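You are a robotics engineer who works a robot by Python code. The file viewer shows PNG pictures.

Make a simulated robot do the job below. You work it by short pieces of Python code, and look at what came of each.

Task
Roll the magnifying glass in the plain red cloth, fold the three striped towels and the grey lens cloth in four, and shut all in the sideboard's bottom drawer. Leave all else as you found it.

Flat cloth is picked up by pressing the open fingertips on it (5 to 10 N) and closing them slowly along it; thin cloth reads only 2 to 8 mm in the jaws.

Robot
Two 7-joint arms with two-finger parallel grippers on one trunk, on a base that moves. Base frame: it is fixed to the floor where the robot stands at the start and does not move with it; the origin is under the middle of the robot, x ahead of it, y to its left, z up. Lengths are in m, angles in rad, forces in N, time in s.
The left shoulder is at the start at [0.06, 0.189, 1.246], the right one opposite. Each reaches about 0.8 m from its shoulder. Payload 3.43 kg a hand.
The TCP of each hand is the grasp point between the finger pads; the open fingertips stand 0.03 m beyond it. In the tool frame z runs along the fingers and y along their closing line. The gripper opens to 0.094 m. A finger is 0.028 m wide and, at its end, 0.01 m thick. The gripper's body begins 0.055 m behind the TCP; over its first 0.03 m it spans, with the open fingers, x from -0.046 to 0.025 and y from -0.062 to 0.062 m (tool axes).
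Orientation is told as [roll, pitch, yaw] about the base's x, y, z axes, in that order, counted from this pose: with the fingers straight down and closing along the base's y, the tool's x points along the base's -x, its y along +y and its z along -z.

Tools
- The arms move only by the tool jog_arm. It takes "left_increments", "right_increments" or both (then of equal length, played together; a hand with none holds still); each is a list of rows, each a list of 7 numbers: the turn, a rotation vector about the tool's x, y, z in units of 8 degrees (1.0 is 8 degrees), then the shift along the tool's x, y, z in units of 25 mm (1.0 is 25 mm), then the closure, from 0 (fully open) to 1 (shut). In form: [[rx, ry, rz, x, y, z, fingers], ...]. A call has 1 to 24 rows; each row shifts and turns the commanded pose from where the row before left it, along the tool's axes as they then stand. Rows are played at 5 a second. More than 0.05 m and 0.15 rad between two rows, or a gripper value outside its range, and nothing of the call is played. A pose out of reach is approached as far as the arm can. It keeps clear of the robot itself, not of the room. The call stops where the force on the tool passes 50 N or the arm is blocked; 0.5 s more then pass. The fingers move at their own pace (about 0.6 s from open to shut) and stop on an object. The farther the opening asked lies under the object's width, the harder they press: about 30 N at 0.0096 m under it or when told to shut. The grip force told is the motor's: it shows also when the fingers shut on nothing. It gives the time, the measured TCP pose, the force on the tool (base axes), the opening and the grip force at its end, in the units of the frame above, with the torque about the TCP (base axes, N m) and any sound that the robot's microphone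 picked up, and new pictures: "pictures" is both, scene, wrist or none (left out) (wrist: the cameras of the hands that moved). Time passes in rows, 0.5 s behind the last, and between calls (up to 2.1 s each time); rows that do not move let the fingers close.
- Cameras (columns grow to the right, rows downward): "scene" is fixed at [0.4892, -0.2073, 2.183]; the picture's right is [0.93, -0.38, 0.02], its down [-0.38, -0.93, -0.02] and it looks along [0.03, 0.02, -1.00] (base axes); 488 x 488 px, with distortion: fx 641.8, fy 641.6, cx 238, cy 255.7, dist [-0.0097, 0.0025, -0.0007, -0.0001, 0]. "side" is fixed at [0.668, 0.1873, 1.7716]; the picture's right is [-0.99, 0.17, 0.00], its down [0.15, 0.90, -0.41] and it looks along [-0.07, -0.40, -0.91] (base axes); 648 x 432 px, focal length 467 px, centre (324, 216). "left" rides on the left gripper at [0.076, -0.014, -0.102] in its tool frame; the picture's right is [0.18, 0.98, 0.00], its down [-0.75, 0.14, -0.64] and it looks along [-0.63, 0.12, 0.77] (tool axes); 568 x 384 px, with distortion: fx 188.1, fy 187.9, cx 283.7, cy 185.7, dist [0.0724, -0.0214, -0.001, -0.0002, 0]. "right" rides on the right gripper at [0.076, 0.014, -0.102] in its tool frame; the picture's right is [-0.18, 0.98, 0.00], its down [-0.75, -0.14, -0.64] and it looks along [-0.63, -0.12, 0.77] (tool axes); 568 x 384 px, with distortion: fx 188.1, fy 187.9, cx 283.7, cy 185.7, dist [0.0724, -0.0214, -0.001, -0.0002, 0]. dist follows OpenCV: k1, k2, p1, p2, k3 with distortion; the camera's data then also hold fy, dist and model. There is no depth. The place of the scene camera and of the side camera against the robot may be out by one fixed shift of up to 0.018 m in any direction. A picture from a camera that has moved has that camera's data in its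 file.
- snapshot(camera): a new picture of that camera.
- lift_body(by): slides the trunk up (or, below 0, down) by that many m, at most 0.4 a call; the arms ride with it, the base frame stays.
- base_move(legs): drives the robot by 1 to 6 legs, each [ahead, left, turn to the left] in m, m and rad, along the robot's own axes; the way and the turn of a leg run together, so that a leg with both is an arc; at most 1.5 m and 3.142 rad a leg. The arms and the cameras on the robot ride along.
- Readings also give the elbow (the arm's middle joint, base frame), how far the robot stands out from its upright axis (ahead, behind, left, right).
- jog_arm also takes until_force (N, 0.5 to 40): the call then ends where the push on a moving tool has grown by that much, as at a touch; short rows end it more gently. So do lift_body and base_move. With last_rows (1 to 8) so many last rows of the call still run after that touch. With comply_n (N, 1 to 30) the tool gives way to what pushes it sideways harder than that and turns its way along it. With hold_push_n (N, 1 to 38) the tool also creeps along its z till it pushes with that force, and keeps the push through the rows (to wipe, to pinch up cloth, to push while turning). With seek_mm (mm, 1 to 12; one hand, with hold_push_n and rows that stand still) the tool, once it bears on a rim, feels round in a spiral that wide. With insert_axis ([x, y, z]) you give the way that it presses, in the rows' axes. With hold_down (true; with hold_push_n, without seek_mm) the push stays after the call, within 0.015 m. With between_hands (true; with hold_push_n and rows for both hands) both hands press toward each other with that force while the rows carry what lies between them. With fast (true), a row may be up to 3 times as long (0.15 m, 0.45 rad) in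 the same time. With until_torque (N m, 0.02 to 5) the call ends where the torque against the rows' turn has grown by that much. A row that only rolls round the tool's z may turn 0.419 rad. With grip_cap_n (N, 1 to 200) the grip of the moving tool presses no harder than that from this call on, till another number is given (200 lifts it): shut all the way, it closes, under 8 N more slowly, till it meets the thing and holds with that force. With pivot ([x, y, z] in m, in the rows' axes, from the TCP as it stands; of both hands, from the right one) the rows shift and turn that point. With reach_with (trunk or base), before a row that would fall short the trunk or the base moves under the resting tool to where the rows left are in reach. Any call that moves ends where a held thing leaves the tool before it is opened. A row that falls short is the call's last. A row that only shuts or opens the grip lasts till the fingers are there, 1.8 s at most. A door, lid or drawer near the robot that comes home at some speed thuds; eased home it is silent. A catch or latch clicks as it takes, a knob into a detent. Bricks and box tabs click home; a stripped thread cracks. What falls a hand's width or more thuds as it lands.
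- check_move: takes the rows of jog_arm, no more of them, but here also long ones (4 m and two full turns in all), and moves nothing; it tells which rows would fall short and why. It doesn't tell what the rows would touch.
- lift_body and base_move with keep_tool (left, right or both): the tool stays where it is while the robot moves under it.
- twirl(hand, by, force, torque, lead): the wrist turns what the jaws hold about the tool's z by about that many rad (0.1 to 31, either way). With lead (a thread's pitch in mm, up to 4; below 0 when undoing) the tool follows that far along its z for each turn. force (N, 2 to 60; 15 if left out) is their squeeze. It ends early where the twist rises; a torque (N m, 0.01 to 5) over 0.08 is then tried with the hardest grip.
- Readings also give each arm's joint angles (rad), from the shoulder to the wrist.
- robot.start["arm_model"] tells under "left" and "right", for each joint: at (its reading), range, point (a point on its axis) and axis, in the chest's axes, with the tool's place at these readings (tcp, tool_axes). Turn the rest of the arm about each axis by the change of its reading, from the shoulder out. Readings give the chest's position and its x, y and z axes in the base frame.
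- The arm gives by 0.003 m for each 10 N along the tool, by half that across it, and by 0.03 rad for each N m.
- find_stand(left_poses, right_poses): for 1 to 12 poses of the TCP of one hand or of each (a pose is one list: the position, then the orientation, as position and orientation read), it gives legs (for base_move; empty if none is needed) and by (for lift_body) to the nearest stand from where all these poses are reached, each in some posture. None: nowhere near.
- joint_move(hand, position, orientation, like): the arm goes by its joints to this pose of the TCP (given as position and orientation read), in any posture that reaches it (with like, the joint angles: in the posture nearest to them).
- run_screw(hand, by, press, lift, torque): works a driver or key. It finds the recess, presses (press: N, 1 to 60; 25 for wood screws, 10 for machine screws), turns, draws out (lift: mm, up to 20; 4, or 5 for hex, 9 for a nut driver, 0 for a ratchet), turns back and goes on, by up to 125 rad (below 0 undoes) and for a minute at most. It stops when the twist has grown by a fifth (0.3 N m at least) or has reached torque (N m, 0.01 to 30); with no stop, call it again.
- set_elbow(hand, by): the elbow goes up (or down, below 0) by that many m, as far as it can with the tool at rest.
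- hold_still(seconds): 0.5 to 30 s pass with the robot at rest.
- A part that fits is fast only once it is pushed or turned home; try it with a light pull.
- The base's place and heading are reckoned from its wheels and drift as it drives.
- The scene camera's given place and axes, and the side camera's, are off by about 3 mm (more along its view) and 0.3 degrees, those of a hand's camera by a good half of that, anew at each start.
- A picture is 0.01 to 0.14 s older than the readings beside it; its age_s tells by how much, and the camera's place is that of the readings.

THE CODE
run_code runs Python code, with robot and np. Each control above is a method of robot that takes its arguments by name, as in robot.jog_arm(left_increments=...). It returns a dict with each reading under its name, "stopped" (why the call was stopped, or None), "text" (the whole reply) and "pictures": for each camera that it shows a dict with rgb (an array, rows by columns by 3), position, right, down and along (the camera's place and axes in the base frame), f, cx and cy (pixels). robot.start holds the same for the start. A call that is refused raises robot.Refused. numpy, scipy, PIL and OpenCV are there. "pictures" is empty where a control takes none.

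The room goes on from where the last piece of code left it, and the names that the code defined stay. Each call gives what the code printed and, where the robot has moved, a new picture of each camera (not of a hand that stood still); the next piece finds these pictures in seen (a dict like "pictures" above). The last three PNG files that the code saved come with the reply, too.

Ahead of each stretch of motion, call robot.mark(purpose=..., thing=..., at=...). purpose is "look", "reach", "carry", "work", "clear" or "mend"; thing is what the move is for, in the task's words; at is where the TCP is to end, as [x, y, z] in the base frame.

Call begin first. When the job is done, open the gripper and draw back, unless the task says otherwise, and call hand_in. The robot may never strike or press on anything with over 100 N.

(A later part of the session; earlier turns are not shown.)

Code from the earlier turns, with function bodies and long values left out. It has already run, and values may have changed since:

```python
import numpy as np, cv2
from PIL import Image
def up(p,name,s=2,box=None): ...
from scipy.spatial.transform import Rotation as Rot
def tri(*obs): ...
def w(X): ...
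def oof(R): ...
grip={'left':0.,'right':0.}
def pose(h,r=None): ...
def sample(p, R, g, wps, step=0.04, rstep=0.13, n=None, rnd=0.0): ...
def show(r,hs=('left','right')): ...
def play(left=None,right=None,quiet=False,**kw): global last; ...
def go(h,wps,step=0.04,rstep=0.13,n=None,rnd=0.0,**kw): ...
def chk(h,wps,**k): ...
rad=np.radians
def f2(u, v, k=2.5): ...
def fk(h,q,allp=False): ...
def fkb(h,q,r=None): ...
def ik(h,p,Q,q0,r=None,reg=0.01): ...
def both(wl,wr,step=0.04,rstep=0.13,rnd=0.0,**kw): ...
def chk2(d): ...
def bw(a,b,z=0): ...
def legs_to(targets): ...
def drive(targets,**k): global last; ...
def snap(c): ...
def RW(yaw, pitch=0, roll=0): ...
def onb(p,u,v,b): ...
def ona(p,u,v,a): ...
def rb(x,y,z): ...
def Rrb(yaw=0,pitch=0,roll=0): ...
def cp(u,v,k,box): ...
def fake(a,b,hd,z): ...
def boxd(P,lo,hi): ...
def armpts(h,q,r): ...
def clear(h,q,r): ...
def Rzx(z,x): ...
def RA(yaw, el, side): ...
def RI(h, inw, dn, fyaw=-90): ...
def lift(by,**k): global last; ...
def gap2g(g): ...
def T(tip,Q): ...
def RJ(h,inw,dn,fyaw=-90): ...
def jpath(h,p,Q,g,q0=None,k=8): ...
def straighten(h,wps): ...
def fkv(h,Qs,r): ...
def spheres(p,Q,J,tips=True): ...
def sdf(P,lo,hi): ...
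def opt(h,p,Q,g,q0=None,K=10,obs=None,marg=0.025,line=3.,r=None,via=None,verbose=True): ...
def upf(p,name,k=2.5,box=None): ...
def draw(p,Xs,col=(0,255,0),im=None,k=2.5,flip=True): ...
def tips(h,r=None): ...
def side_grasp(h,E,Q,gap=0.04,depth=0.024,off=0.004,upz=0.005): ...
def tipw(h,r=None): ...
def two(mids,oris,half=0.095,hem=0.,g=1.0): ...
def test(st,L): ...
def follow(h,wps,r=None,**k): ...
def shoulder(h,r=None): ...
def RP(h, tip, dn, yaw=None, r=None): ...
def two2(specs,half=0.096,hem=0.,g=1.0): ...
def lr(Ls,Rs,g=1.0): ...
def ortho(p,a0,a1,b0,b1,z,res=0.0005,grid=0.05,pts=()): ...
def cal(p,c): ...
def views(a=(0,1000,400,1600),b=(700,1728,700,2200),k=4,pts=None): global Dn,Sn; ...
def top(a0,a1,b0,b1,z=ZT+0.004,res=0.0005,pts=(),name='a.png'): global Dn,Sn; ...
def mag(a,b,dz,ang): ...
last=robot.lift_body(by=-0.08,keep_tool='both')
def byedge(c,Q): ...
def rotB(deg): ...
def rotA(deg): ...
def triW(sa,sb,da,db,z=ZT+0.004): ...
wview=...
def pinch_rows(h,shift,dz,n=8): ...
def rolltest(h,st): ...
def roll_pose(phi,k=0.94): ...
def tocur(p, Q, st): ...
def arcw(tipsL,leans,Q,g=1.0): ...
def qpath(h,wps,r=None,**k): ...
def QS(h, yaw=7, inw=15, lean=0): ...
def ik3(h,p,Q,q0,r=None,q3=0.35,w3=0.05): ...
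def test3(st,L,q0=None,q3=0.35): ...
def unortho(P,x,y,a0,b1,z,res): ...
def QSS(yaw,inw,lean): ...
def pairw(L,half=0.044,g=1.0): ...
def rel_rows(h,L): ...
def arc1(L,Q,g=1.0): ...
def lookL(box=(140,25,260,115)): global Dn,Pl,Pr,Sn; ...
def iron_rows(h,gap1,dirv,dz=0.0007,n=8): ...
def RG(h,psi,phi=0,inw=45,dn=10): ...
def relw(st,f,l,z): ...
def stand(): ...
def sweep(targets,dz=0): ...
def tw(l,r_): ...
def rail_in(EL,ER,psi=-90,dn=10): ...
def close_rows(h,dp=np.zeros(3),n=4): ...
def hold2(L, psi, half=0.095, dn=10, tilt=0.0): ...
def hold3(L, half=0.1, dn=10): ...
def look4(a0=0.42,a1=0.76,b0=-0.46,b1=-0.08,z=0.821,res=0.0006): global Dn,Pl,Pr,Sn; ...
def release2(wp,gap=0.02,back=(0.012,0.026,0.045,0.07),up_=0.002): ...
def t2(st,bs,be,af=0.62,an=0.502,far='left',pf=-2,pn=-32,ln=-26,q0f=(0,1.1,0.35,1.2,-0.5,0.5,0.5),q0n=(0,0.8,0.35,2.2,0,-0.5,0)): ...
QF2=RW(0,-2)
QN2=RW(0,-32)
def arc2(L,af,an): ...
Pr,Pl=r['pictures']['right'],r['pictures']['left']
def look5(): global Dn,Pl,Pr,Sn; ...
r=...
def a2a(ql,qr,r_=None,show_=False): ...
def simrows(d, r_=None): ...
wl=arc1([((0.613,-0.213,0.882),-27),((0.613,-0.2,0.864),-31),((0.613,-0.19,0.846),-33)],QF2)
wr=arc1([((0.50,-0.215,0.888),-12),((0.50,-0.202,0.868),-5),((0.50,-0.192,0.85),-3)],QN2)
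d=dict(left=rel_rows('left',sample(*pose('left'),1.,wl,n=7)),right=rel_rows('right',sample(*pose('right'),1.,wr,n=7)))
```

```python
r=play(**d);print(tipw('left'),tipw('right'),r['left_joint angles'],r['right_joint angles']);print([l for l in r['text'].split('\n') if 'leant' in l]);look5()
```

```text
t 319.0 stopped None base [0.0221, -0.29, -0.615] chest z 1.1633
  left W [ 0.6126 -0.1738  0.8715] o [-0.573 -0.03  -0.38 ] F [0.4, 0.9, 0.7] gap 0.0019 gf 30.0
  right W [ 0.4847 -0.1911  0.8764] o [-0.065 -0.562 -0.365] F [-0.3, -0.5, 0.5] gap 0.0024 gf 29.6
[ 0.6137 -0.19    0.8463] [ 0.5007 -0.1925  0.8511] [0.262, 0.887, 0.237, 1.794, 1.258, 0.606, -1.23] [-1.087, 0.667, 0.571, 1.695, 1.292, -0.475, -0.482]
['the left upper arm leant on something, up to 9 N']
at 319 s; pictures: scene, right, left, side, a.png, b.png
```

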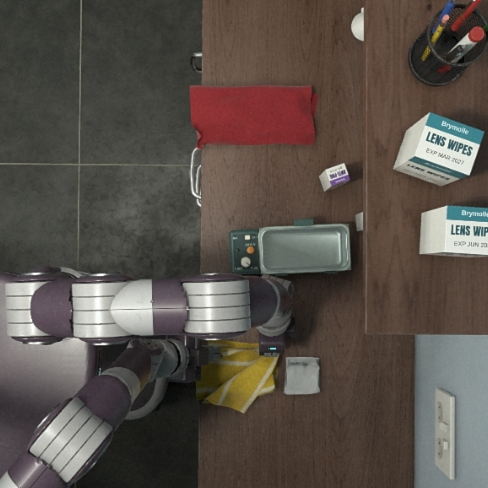

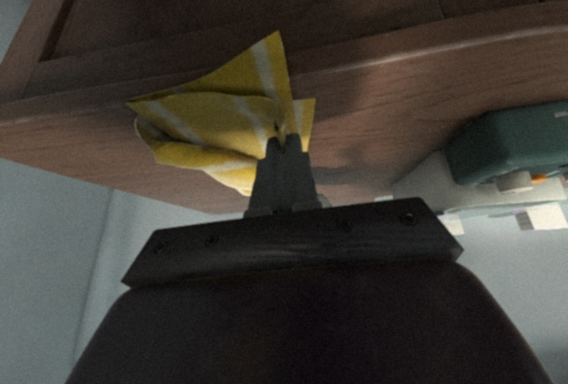

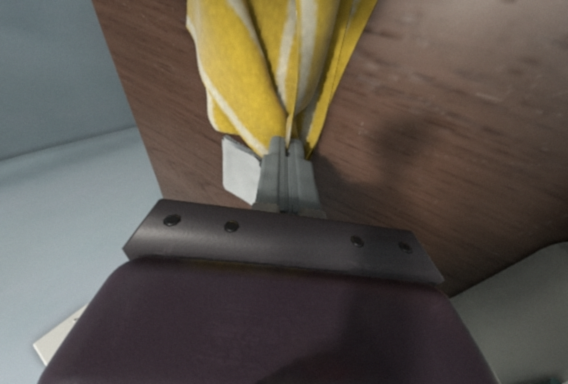

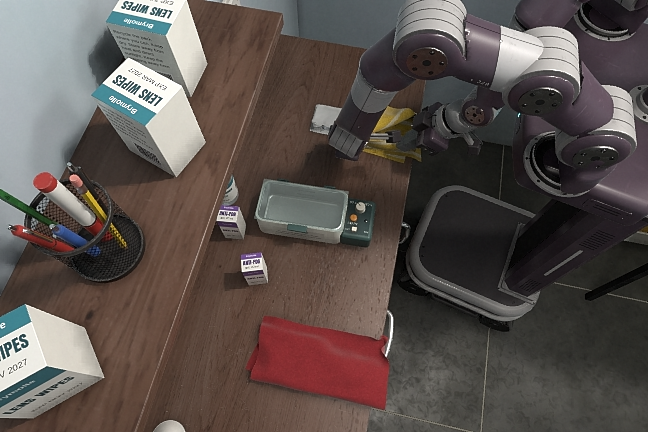

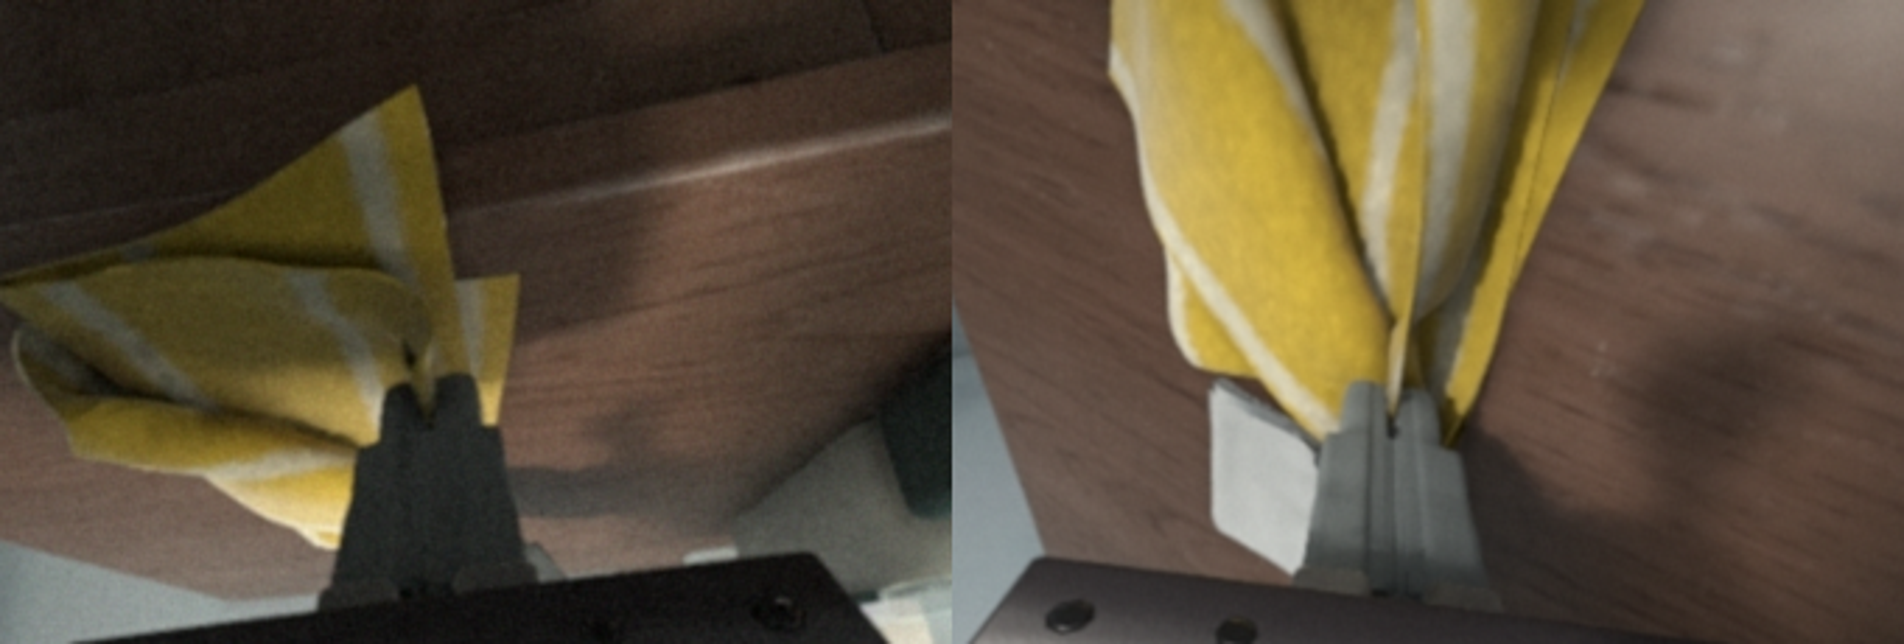

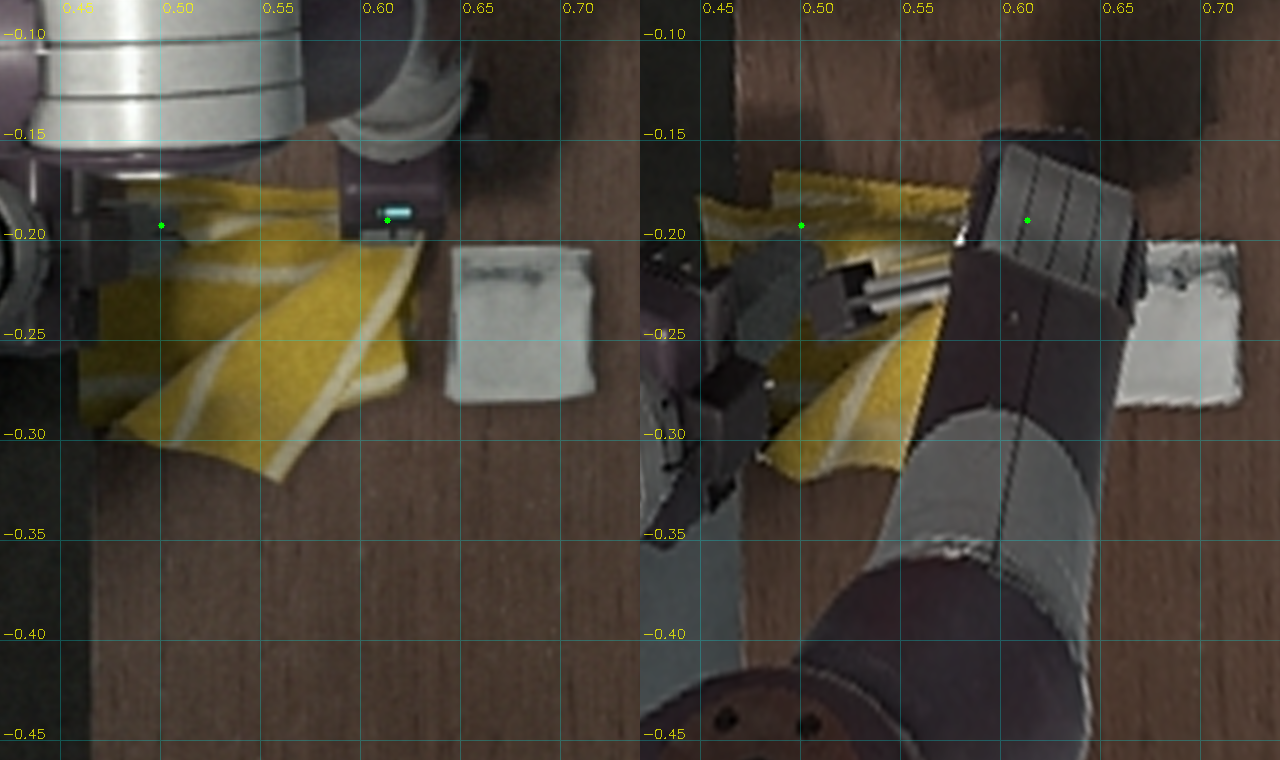

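```python
pl,Ql=pose('left');g2=gap2g(0.02);g3=gap2g(0.03)
QLc=RW(0,-28)
La=[(pl,Ql,g2),(pl-Ql[:,2]*0.012,Ql,g2),(pl-Ql[:,2]*0.03,Ql,g2)]
La+=sample(*La[-1],[(T((0.60,-0.175,0.905),RW(0,-3)),RW(0,-3),g2),(T((0.53,-0.18,0.905),RW(0,-10)),RW(0,-10),g3),(T((0.478,-0.19,0.885),QLc),QLc,g3)],n=13,rnd=0.01)
pr,Qr=pose('right')
Ra=[(pr,Qr,1.)]+sample(pr,Qr,1.,arc1([((0.497,-0.225,0.89),5),((0.492,-0.30,0.905),15),((0.488,-0.385,0.865),25)],QN2),n=11,rnd=0.01)
Ra+=[Ra[-1]]*(len(La)-len(Ra))
d=dict(left=rel_rows('left',La),right=rel_rows('right',Ra))
simrows(d);chk2(d);print(qpath('left',La,step=0.06,rstep=0.2).round(2))
```

```text
arm gaps [0.022 0.043 0.063 0.083 0.104 0.124 0.143 0.157 0.162 0.167 0.179 0.197
 0.196 0.184 0.175 0.169] 
hand gaps [0.02  0.035 0.056 0.065 0.076 0.087 0.098 0.11  0.121 0.134 0.136 0.143
 0.133 0.126 0.117 0.112] 
 {'lcleaner': 0.048} [-0.46 -0.29  1.39  1.93 -2.29  0.4   2.95] [-0.12  0.2   1.17  1.82 -0.66 -0.73  0.68]
16 every row is in reach
[[ 0.26  0.89  0.24  1.79  1.26  0.61 -1.23]
 [ 0.3   0.83  0.21  1.84  1.17  0.63 -1.17]
 [ 0.2   0.76  0.16  1.92  1.04  0.46 -0.96]
 [ 0.09  0.74  0.07  2.    0.68  0.33 -0.52]
 [-0.03  0.7   0.05  2.03  0.06  0.3   0.19]
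 [-0.12  0.37  0.48  2.03 -0.38  0.13  0.71]
 [-0.26  0.43  0.38  2.36  0.44 -0.33  0.03]
 [-0.46  0.43  0.59  2.41  0.46 -0.73  0.26]]
at 319 s; pictures: scene, side
```

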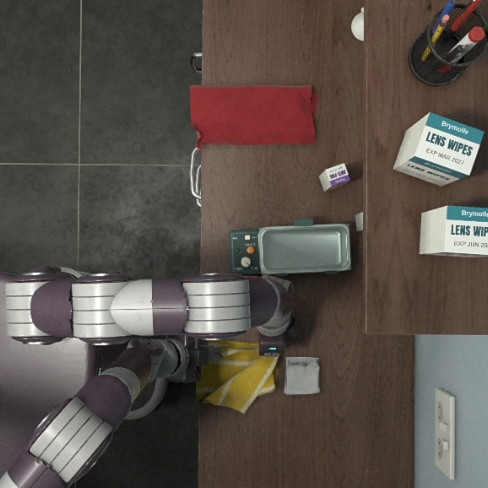

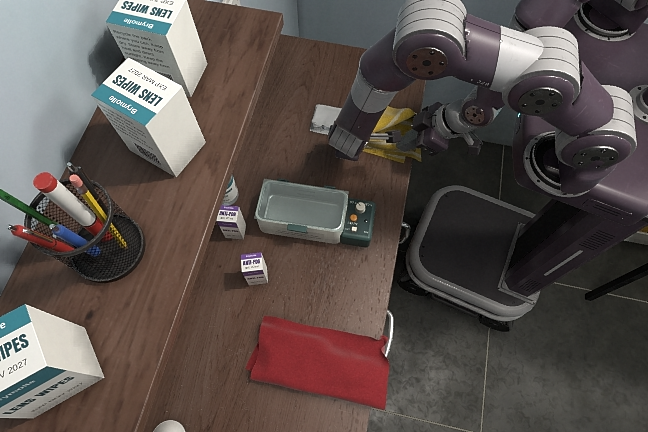

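```python
def opt_from(h,wp,p,Q,g,q0,qs=None,r_=None,**k):
    r_=dict(r_ or last);qs=np.array(r_[h+'_joint angles']) if qs is None else qs
    r_[h+'_joint angles']=ik(h,wp[0],wp[1],qs,r_)[0];r_[h+'_position']=wp[0];r_[h+'_orientation']=oof(wp[1])
    g0=grip[h];grip[h]=wp[2]
    try: return opt(h,p,Q,g,q0=np.array(q0,float),r=r_,**k)
    finally: grip[h]=g0
La=[(pl,Ql,g2),(pl-Ql[:,2]*0.012,Ql,g2),(pl-Ql[:,2]*0.03,Ql,g2)]
QLc=rotA(-10)@RW(0,-26)
o=opt_from('left',La[-1],T((0.478,-0.19,0.885),QLc),QLc,g3,[-0.3,0.6,0.35,2.35,0.0,-0.6,0.3],obs=['sb','cleaner'],via=bw(0.54,-0.175,0.935))
print(np.round([w(x[1][:,2]) for x in o],2))
La+=sample(*La[-1],o,n=12)
Ra=Ra[:12];Ra+=[Ra[-1]]*(len(La)-len(Ra))
d=dict(left=rel_rows('left',La),right=rel_rows('right',Ra))
simrows(d);chk2(d);print(qpath('left',La,step=0.008,rstep=0.03)[::4].round(2))
```

```text
left end [-0.26  0.26  0.8   2.33  0.1  -0.73  0.43] err 0.0 off line 0.012 clear {'sb': 0.03, 'cleaner': 0.048}
[[ 0.02 -0.43 -0.9 ]
 [ 0.03 -0.33 -0.94]
 [ 0.06 -0.23 -0.97]
 [ 0.1  -0.14 -0.98]
 [ 0.16 -0.08 -0.98]
 [ 0.22 -0.04 -0.97]
 [ 0.29 -0.02 -0.96]
 [ 0.35 -0.04 -0.94]
 [ 0.4  -0.09 -0.91]
 [ 0.44 -0.16 -0.89]]
arm gaps [0.022 0.043 0.063 0.083 0.105 0.127 0.146 0.161 0.164 0.17  0.18  0.197
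 0.198 0.2   0.198] 
hand gaps [0.02  0.035 0.056 0.064 0.073 0.084 0.094 0.105 0.109 0.116 0.125 0.139
 0.135 0.13  0.13 ] 
 {'lcleaner': 0.048} [-0.26 -0.29  1.37  2.    0.16 -0.42  0.35] [-0.12  0.2   1.17  1.82 -0.66 -0.73  0.68]
15 every row is in reach
[[ 0.26  0.89  0.24  1.79  1.26  0.61 -1.23]
 [ 0.3   0.84  0.21  1.84  1.17  0.63 -1.17]
 [ 0.24  0.77  0.19  1.92  1.1   0.52 -1.05]
 [ 0.16  0.7   0.16  2.    1.01  0.41 -0.89]
 [ 0.08  0.65  0.14  2.1   0.95  0.27 -0.77]
 [-0.    0.59  0.14  2.2   0.94  0.12 -0.69]
 [-0.09  0.31  0.57  2.06  1.04 -0.02 -0.7 ]
 [-0.18 -0.07  1.1   1.88  0.97 -0.11 -0.55]
 [-0.23 -0.29  1.36  1.89  0.41 -0.24  0.06]]
at 319 s; pictures: scene, side
```

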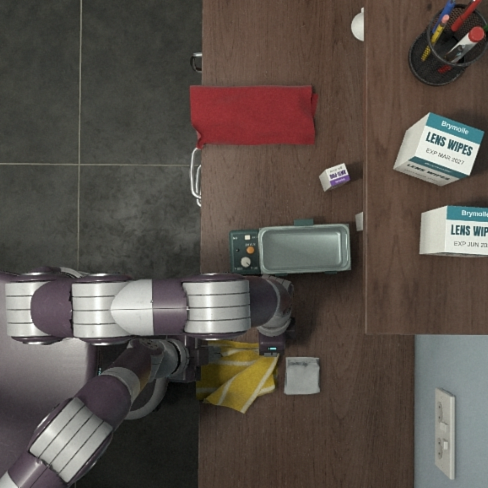

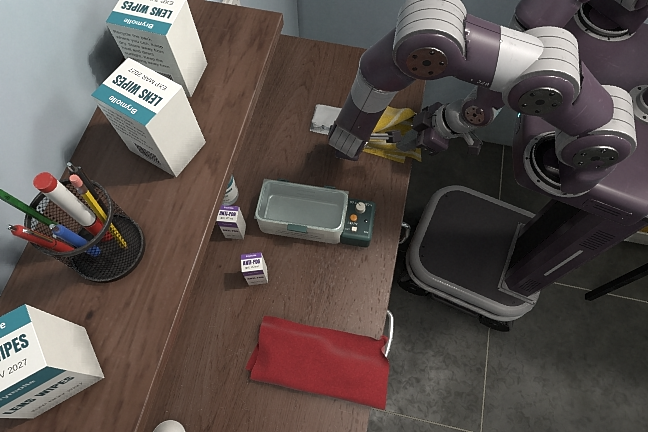

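```python
robot.mark(purpose='mend',thing='yellow striped towel',at=[float(x) for x in T((0.478,-0.19,0.826),QLc)])
r=play(**d);print(tipw('left'),tipw('right'),r['left_joint angles'],r['right_joint angles']);print([l for l in r['text'].split('\n') if 'leant' in l]);look5()
Image.fromarray(ortho(Pl,0.42,0.62,-0.30,-0.12,0.822,0.0003,pts=[tipw('left')])).save('c.png')
```

```text
t 323.6 stopped None base [0.0221, -0.29, -0.615] chest z 1.1639
  left W [ 0.4643 -0.1865  0.9124] o [-0.188 -0.445 -0.314] F [0.7, 1.2, 0.9] gap 0.0288 gf 0.1
  right W [ 0.4723 -0.3964  0.8868] o [ 0.51  -0.499 -0.658] F [-0.3, -0.7, 0.3] gap 0.0024 gf 29.7
[ 0.4774 -0.191   0.8858] [ 0.4882 -0.3855  0.8638] [-0.258, -0.314, 1.381, 1.997, 0.168, -0.405, 0.344] [-0.12, 0.136, 1.258, 1.758, -0.689, -0.707, 0.719]
[]
at 324 s; pictures: scene, right, left, side, a.png, b.png, c.png
```

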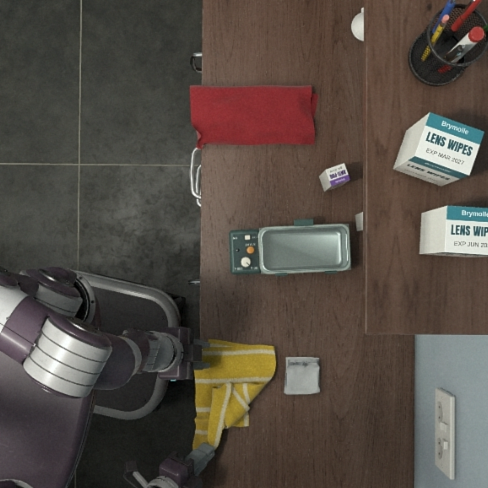

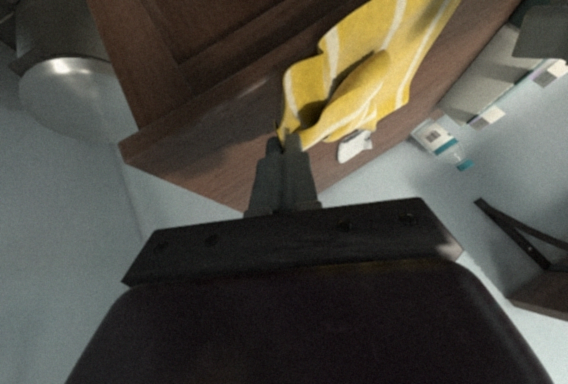

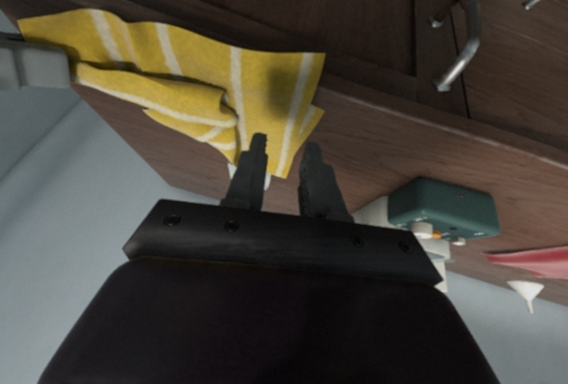

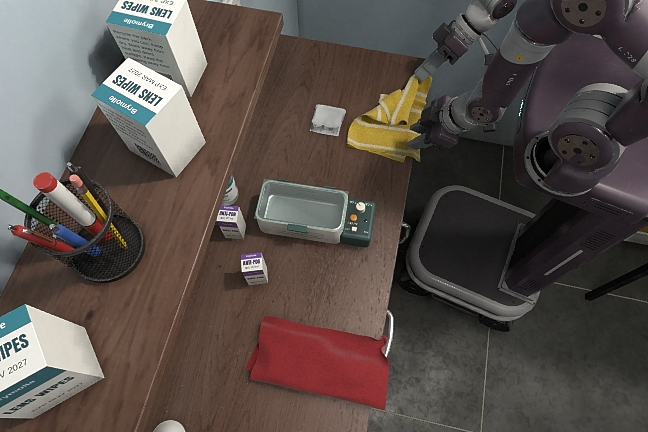

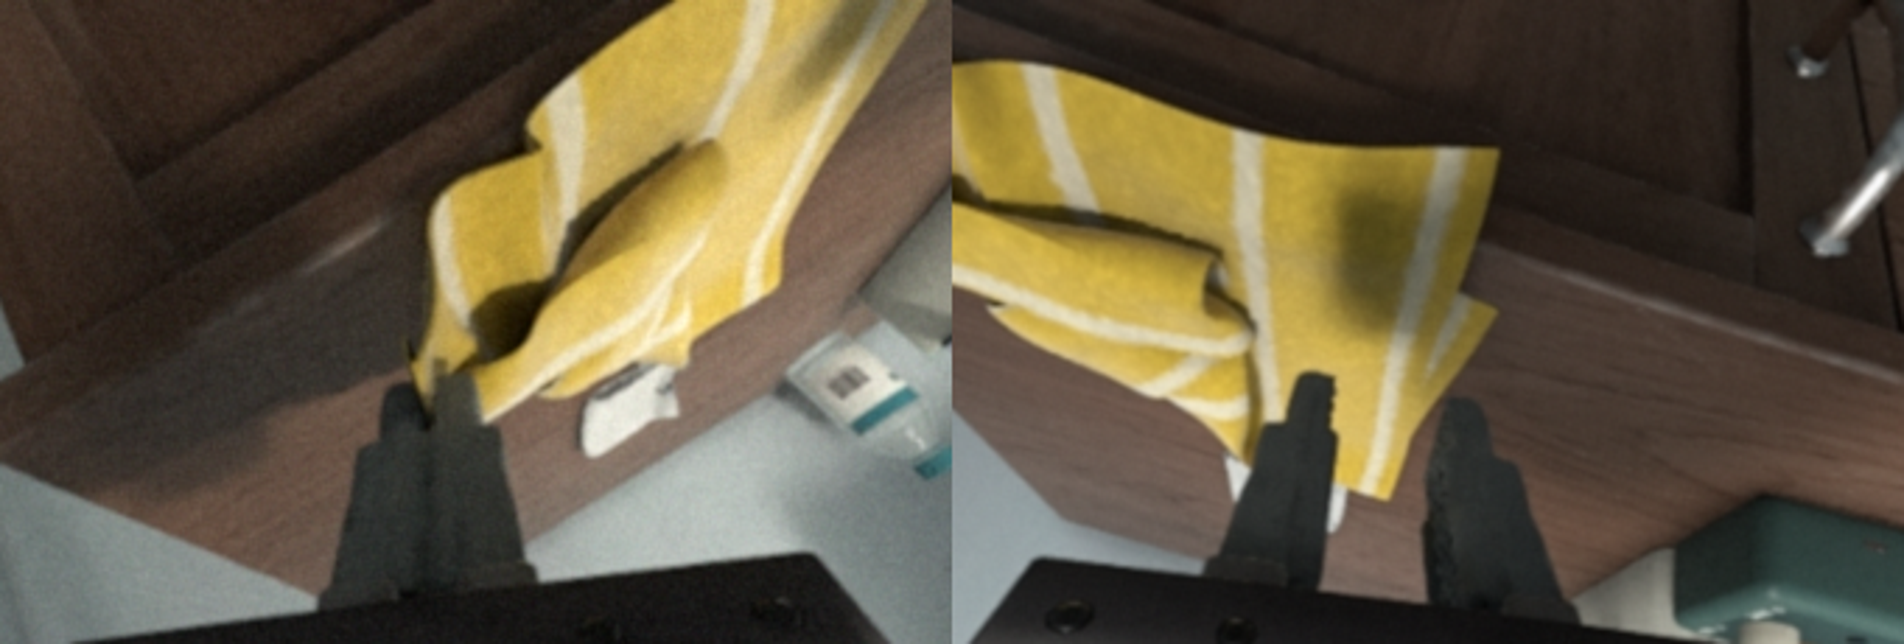

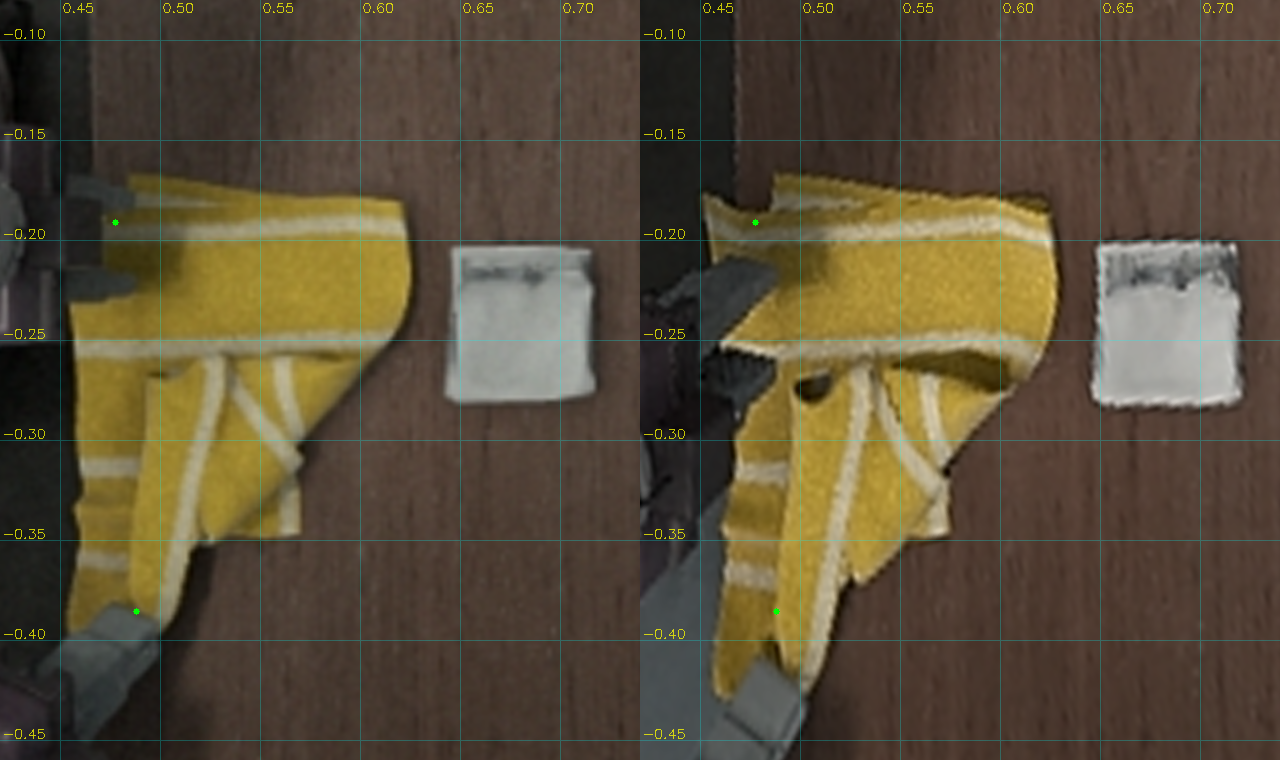

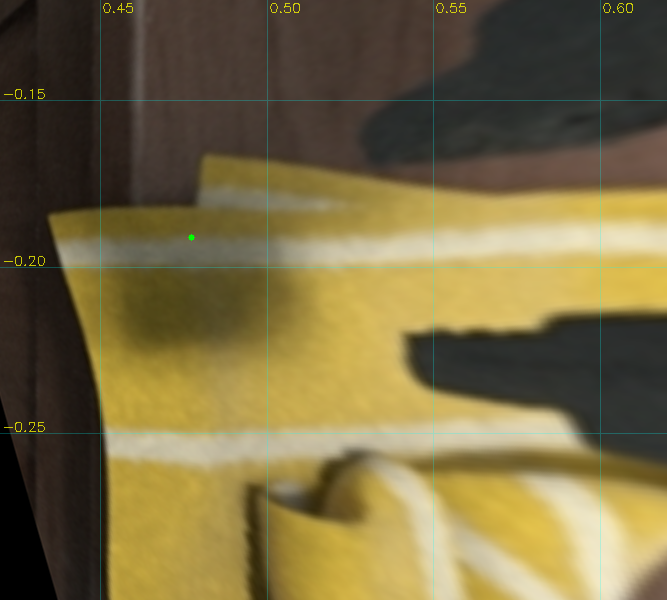

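```python
QLc=RW(0,-26);g3=grip['left']
r=go('left',[(T((0.482,-0.1935,0.842),QLc),QLc,g3),(T((0.482,-0.1935,0.8252),QLc),QLc,g3)],step=0.012,pictures='wrist');print(tipw('left'))
if 2<r['left_force'][2]<14:
    r=play(left=pinch_rows('left',bw(0,-0.008),0.0003),pictures='wrist');print(tipw('left'))
wview(r)
```

```text
t 325.2 stopped None base [0.0221, -0.29, -0.615] chest z 1.1666
  left W [ 0.4685 -0.1943  0.8528] o [-0.005 -0.456 -0.393] F [1.1, 1.5, 6.9] gap 0.0288 gf 0.2
[ 0.4817 -0.1944  0.8259]
t 329.3 stopped None base [0.0221, -0.29, -0.615] chest z 1.1665
  left W [ 0.469  -0.2019  0.853 ] o [-0.003 -0.457 -0.396] F [0.7, 2.2, 7.6] gap 0.0024 gf 29.9
[ 0.4823 -0.202   0.8261]
at 329 s; pictures: scene, left, side, c.png
```

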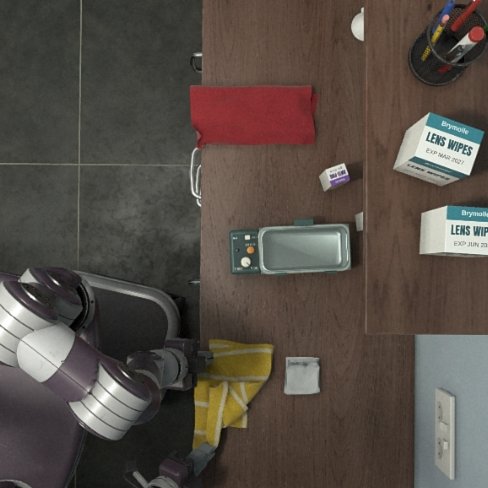

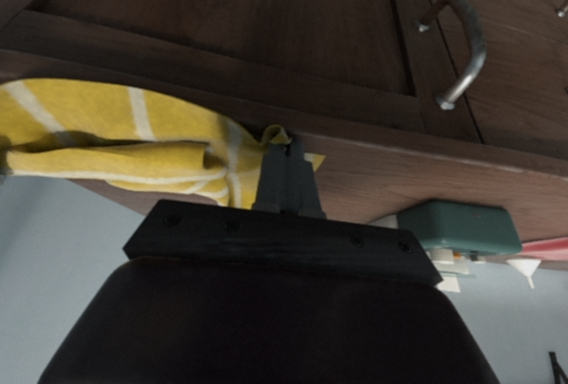

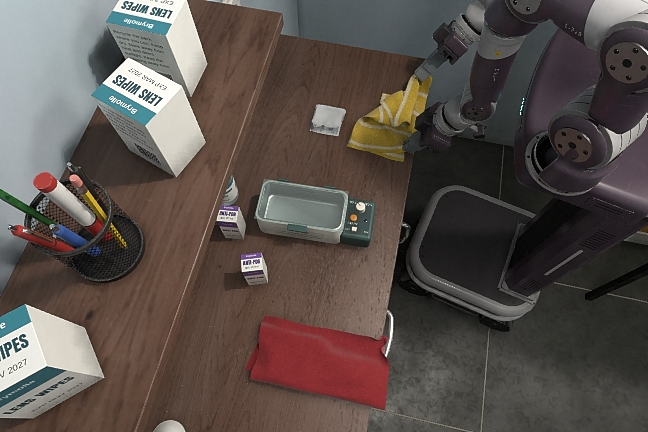

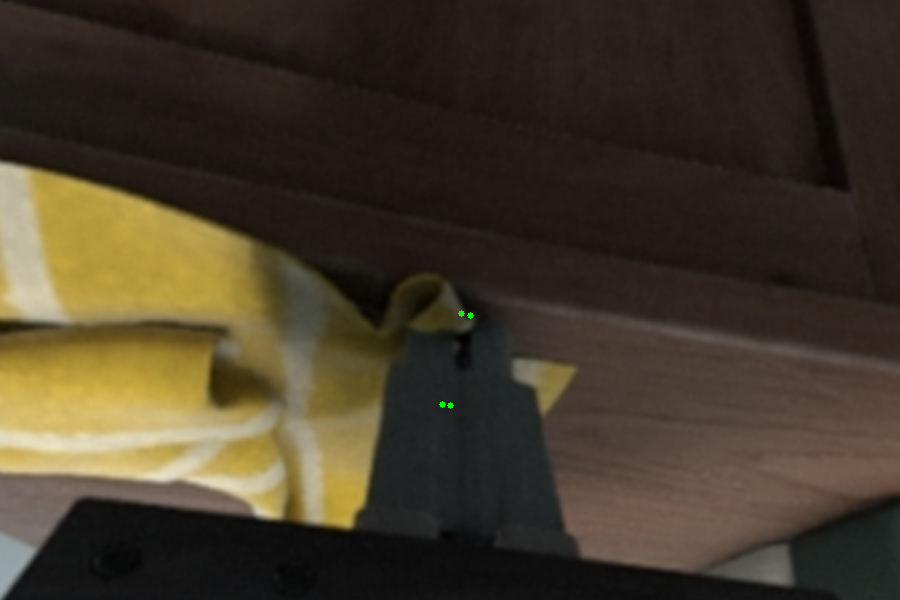

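```python
st=stand();m=relw(st,0.35,0,1.035)
wl,wr=hold3([(0.482,-0.30,0.92,62,-3),(m[0],m[1],1.035,65,st[2])],half=0.104)
Qm=rotA(-15)@RW(0,-24);wl=[(T((0.482,-0.2,0.87),Qm),Qm,1.)]+wl
d=both(wl,wr,step=0.025,rstep=0.11,rnd=0.012);G=simrows(d)
if chk2(d) and G.min()>0.015:
    r=play(**d);print(tipw('left'),tipw('right'),r['left_joint angles'],r['right_joint angles'])
    if not r['stopped']:
        lift(0.13);views(a=(1000,1952,300,1500),b=(0,1000,1000,2400))
```

```text
arm gaps [0.176 0.208 0.228 0.228 0.228 0.228 0.228 0.228 0.228 0.228 0.228 0.228
 0.228] 
hand gaps [0.125 0.145 0.166 0.187 0.208 0.226 0.242 0.257 0.257 0.254 0.252 0.25
 0.248] 
 {} [ 0.27  0.13  0.46  2.16 -2.   -0.89  1.64] [ 0.32  0.07  0.56  2.09 -2.05 -0.92  1.66]
13 every row is in reach
t 332.5 stopped None base [0.0221, -0.29, -0.615] chest z 1.1656
  left W [ 0.4976 -0.2107  1.0546] o [-0.736 -0.31  -0.747] F [0.6, 0.4, 0.8] gap 0.0017 gf 30.4
  right W [ 0.4433 -0.4544  1.0562] o [ 0.733 -0.311 -0.482] F [-0.3, -1.0, -0.3] gap 0.0024 gf 30.0
[ 0.497  -0.232   1.0334] [ 0.4518 -0.4349  1.035 ] [0.276, 0.087, 0.517, 2.135, -2.009, -0.894, 1.648] [0.311, 0.051, 0.569, 2.094, -2.053, -0.915, 1.67]
t 335.0 stopped None base [0.0222, -0.29, -0.615] chest z 1.2952
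  left W [ 0.4981 -0.2112  1.1835] o [-0.735 -0.311 -0.747] F [0.3, 0.3, 0.8] gap 0.0017 gf 30.3
  right W [ 0.4441 -0.4552  1.1854] o [ 0.733 -0.311 -0.482] F [-0.3, -1.0, 0.2] gap 0.0024 gf 29.9
at 336 s; pictures: scene, right, left, side, a.png, b.png
```

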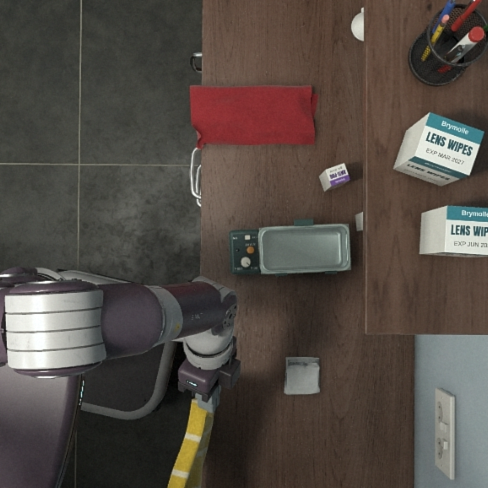

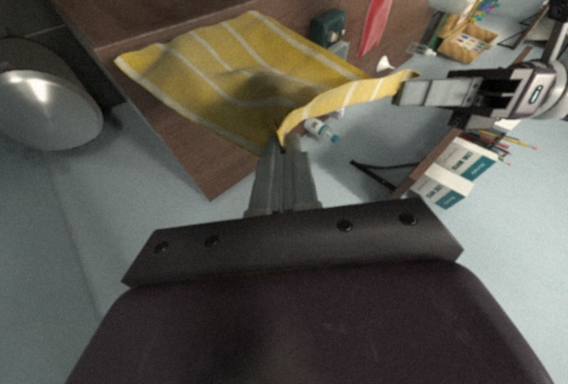

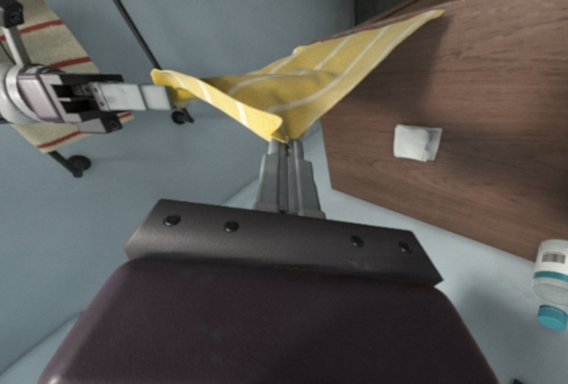

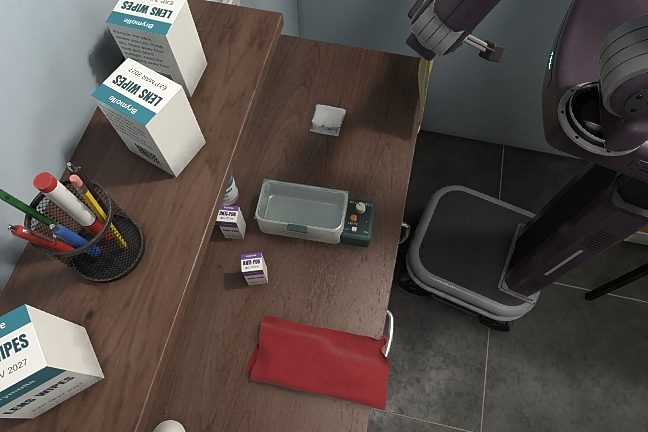

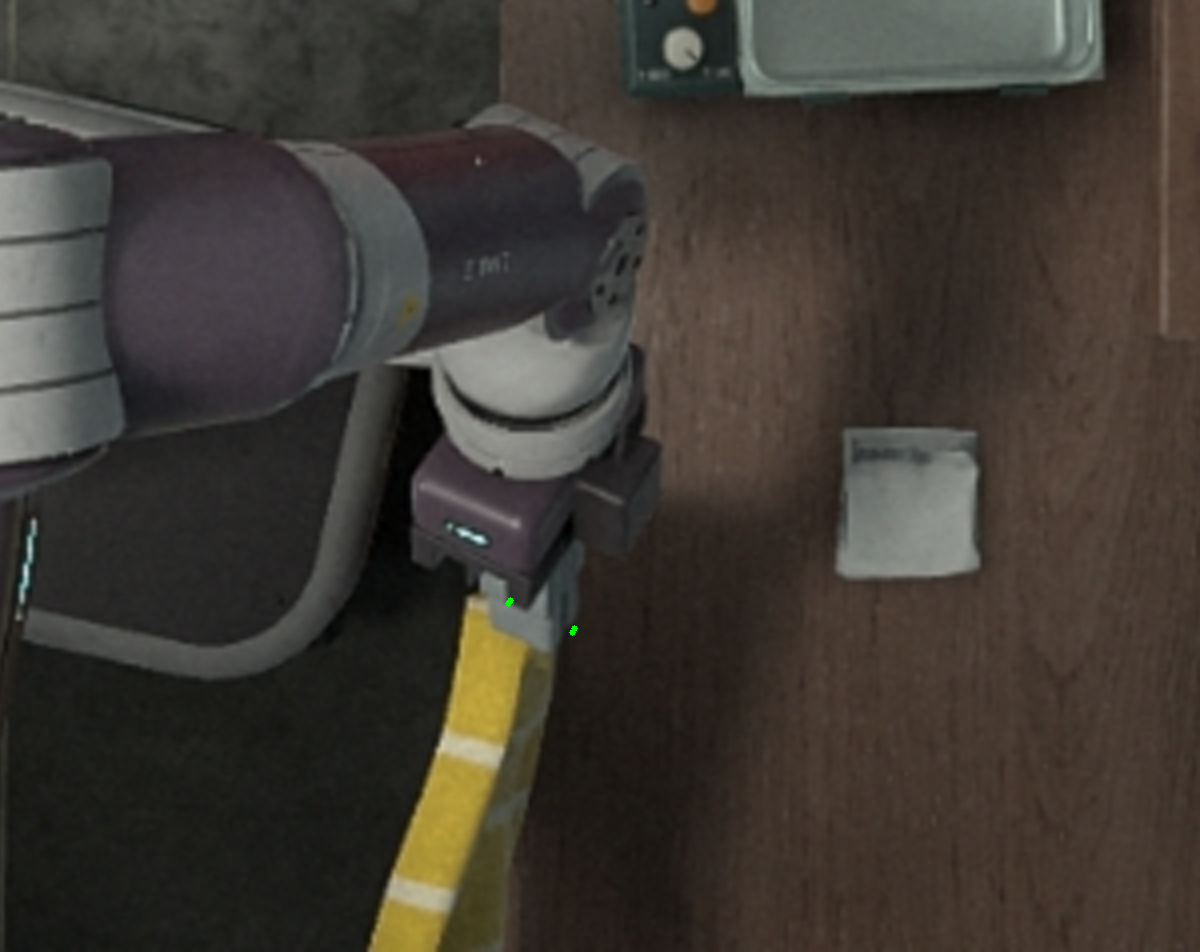

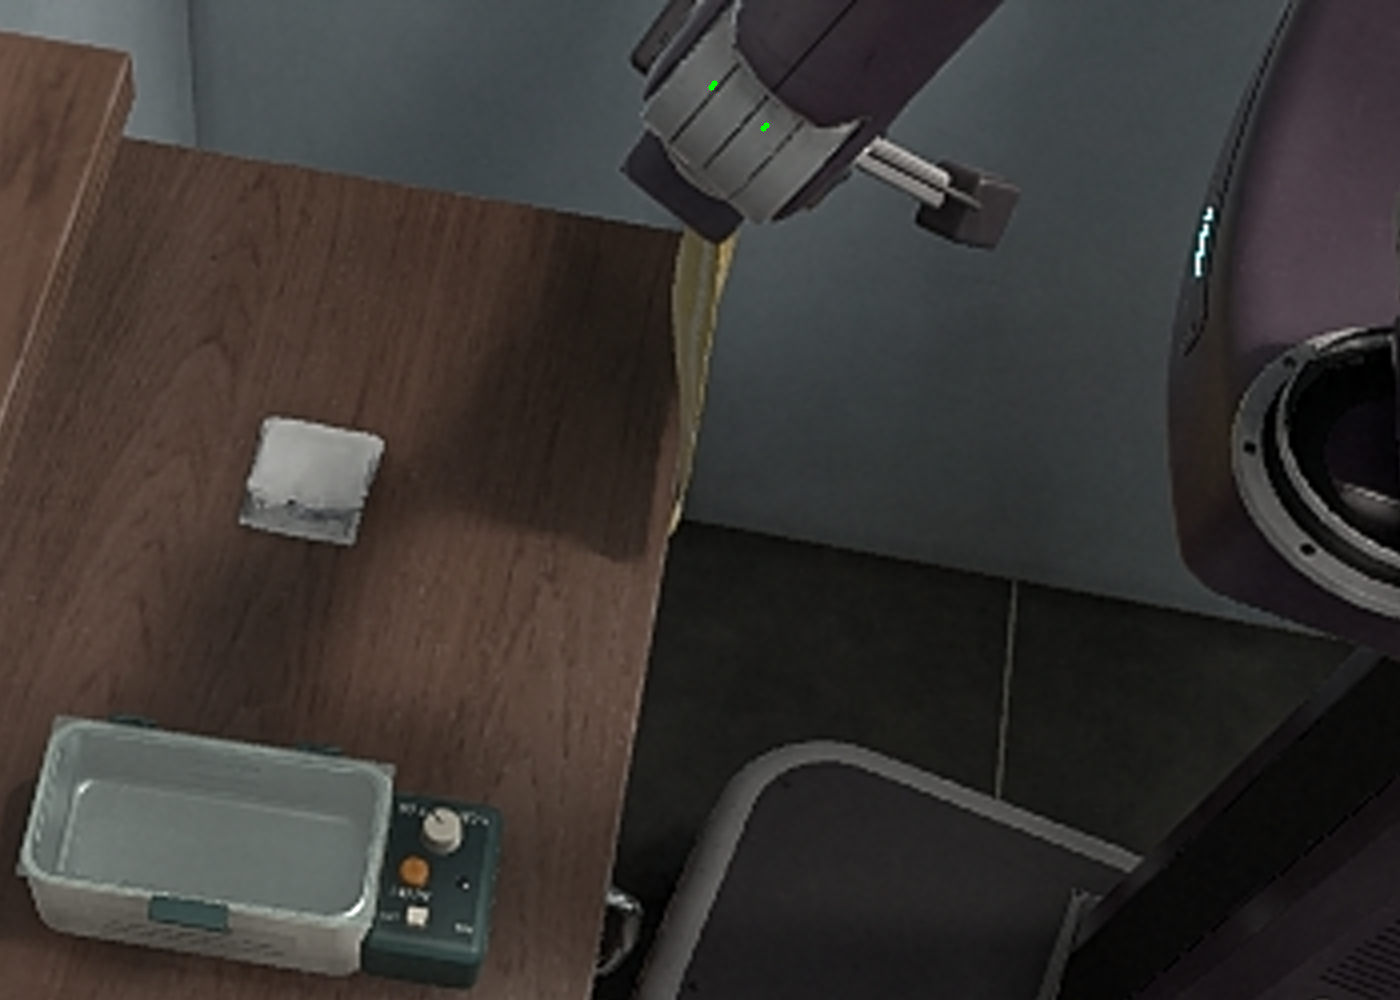

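```python
Pr,Pl=snap('right'),snap('left')
up(Pr,'a.png',s=4,box=(90,0,450,170));up(Pl,'b.png',s=4,box=(120,0,480,170))
for l,r_ in(((443,11),(252,11)),((295,48),(113,61))):
    X,e=tri((Pl,*l),(Pr,*r_));print(w(X),e)
print(tipw('left'),tipw('right'))
```

```text
[ 0.4666 -0.2263  0.8526] [0.0026, 0.0026]
[ 0.4625 -0.4788  0.8711] [0.0001, 0.0001]
[ 0.4976 -0.2324  1.1623] [ 0.4526 -0.4358  1.1642]
at 336 s; pictures: a.png, b.png
```

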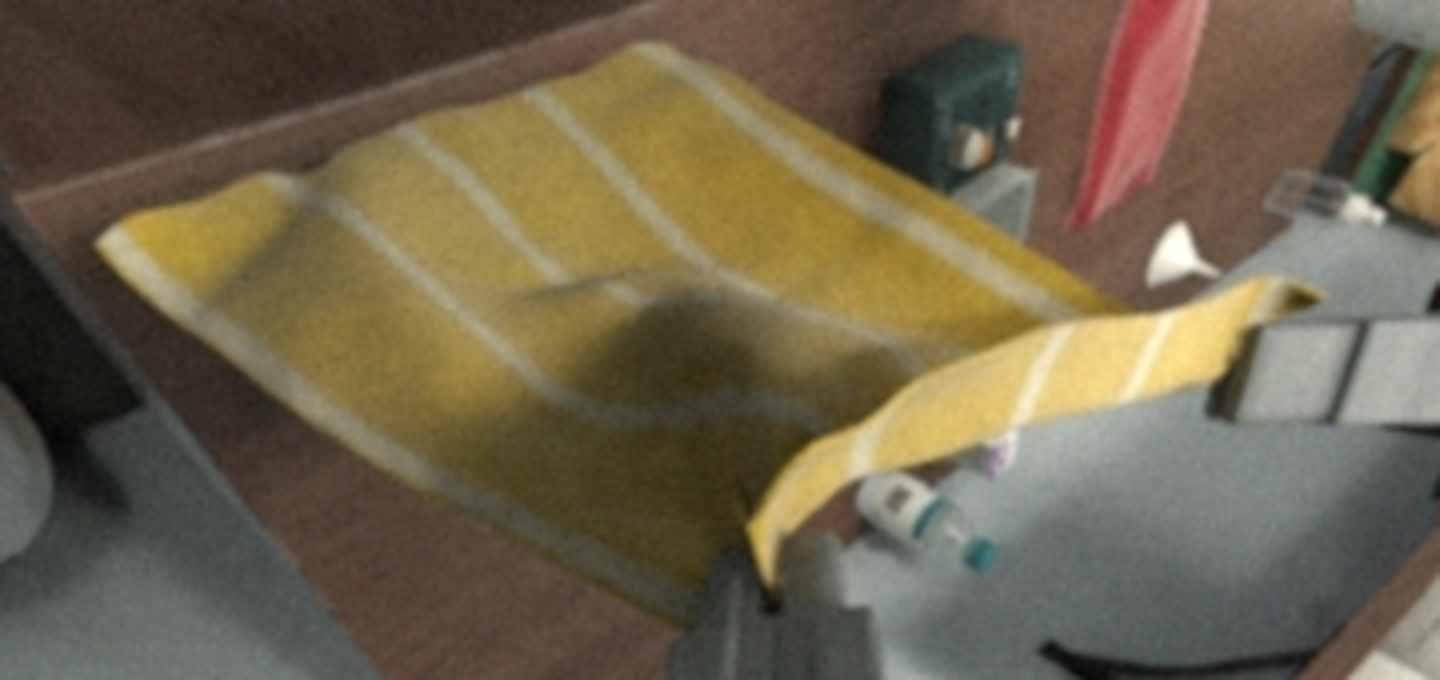

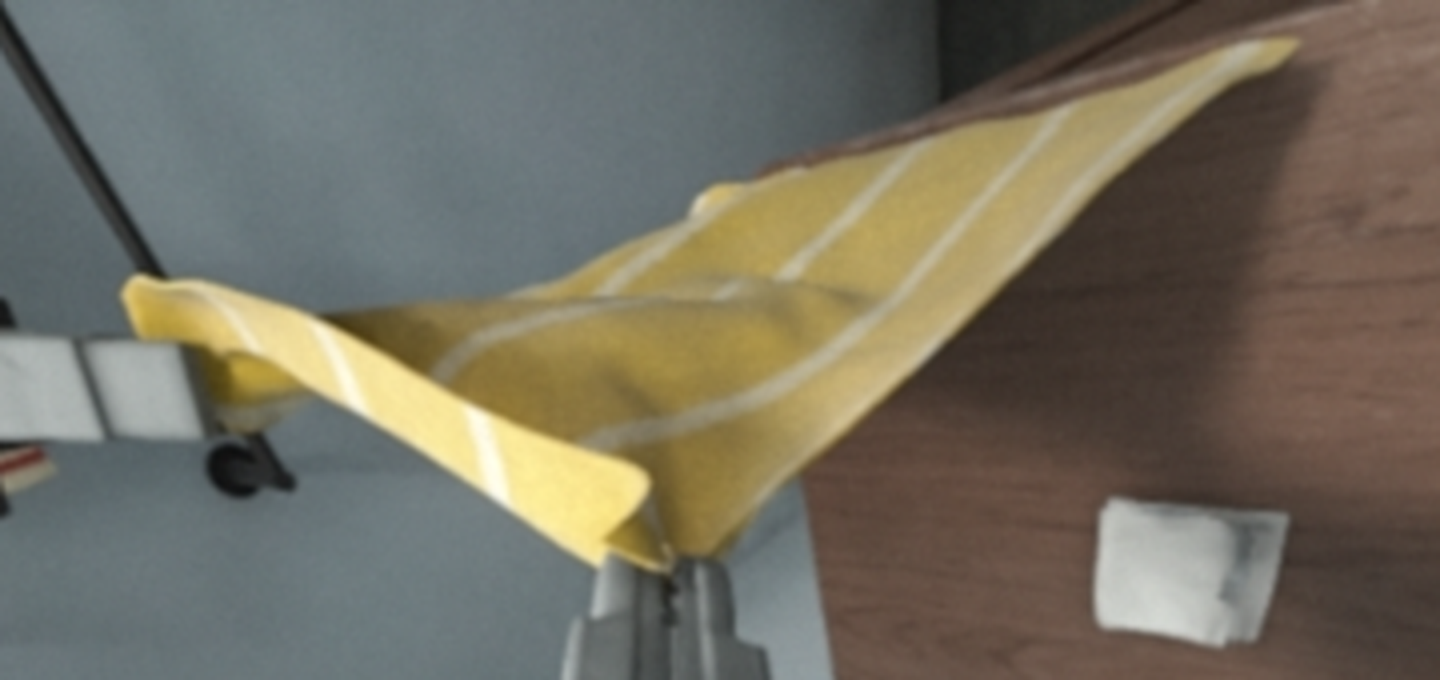

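```python
show(last)
Sn=cal(snap('scene'),'scene');Dn=cal(snap('side'),'side')
Image.fromarray(Sn['rgb']).resize((976,976),Image.BICUBIC).save('a.png')
Image.fromarray(Dn['rgb']).resize((1296,864),Image.BICUBIC).save('b.png')
```

```text
t 335.0 stopped None base [0.0222, -0.29, -0.615] chest z 1.2952
  left W [ 0.4981 -0.2112  1.1835] o [-0.735 -0.311 -0.747] F [0.3, 0.3, 0.8] gap 0.0017 gf 30.3
  right W [ 0.4441 -0.4552  1.1854] o [ 0.733 -0.311 -0.482] F [-0.3, -1.0, 0.2] gap 0.0024 gf 29.9
at 336 s; pictures: a.png, b.png
```

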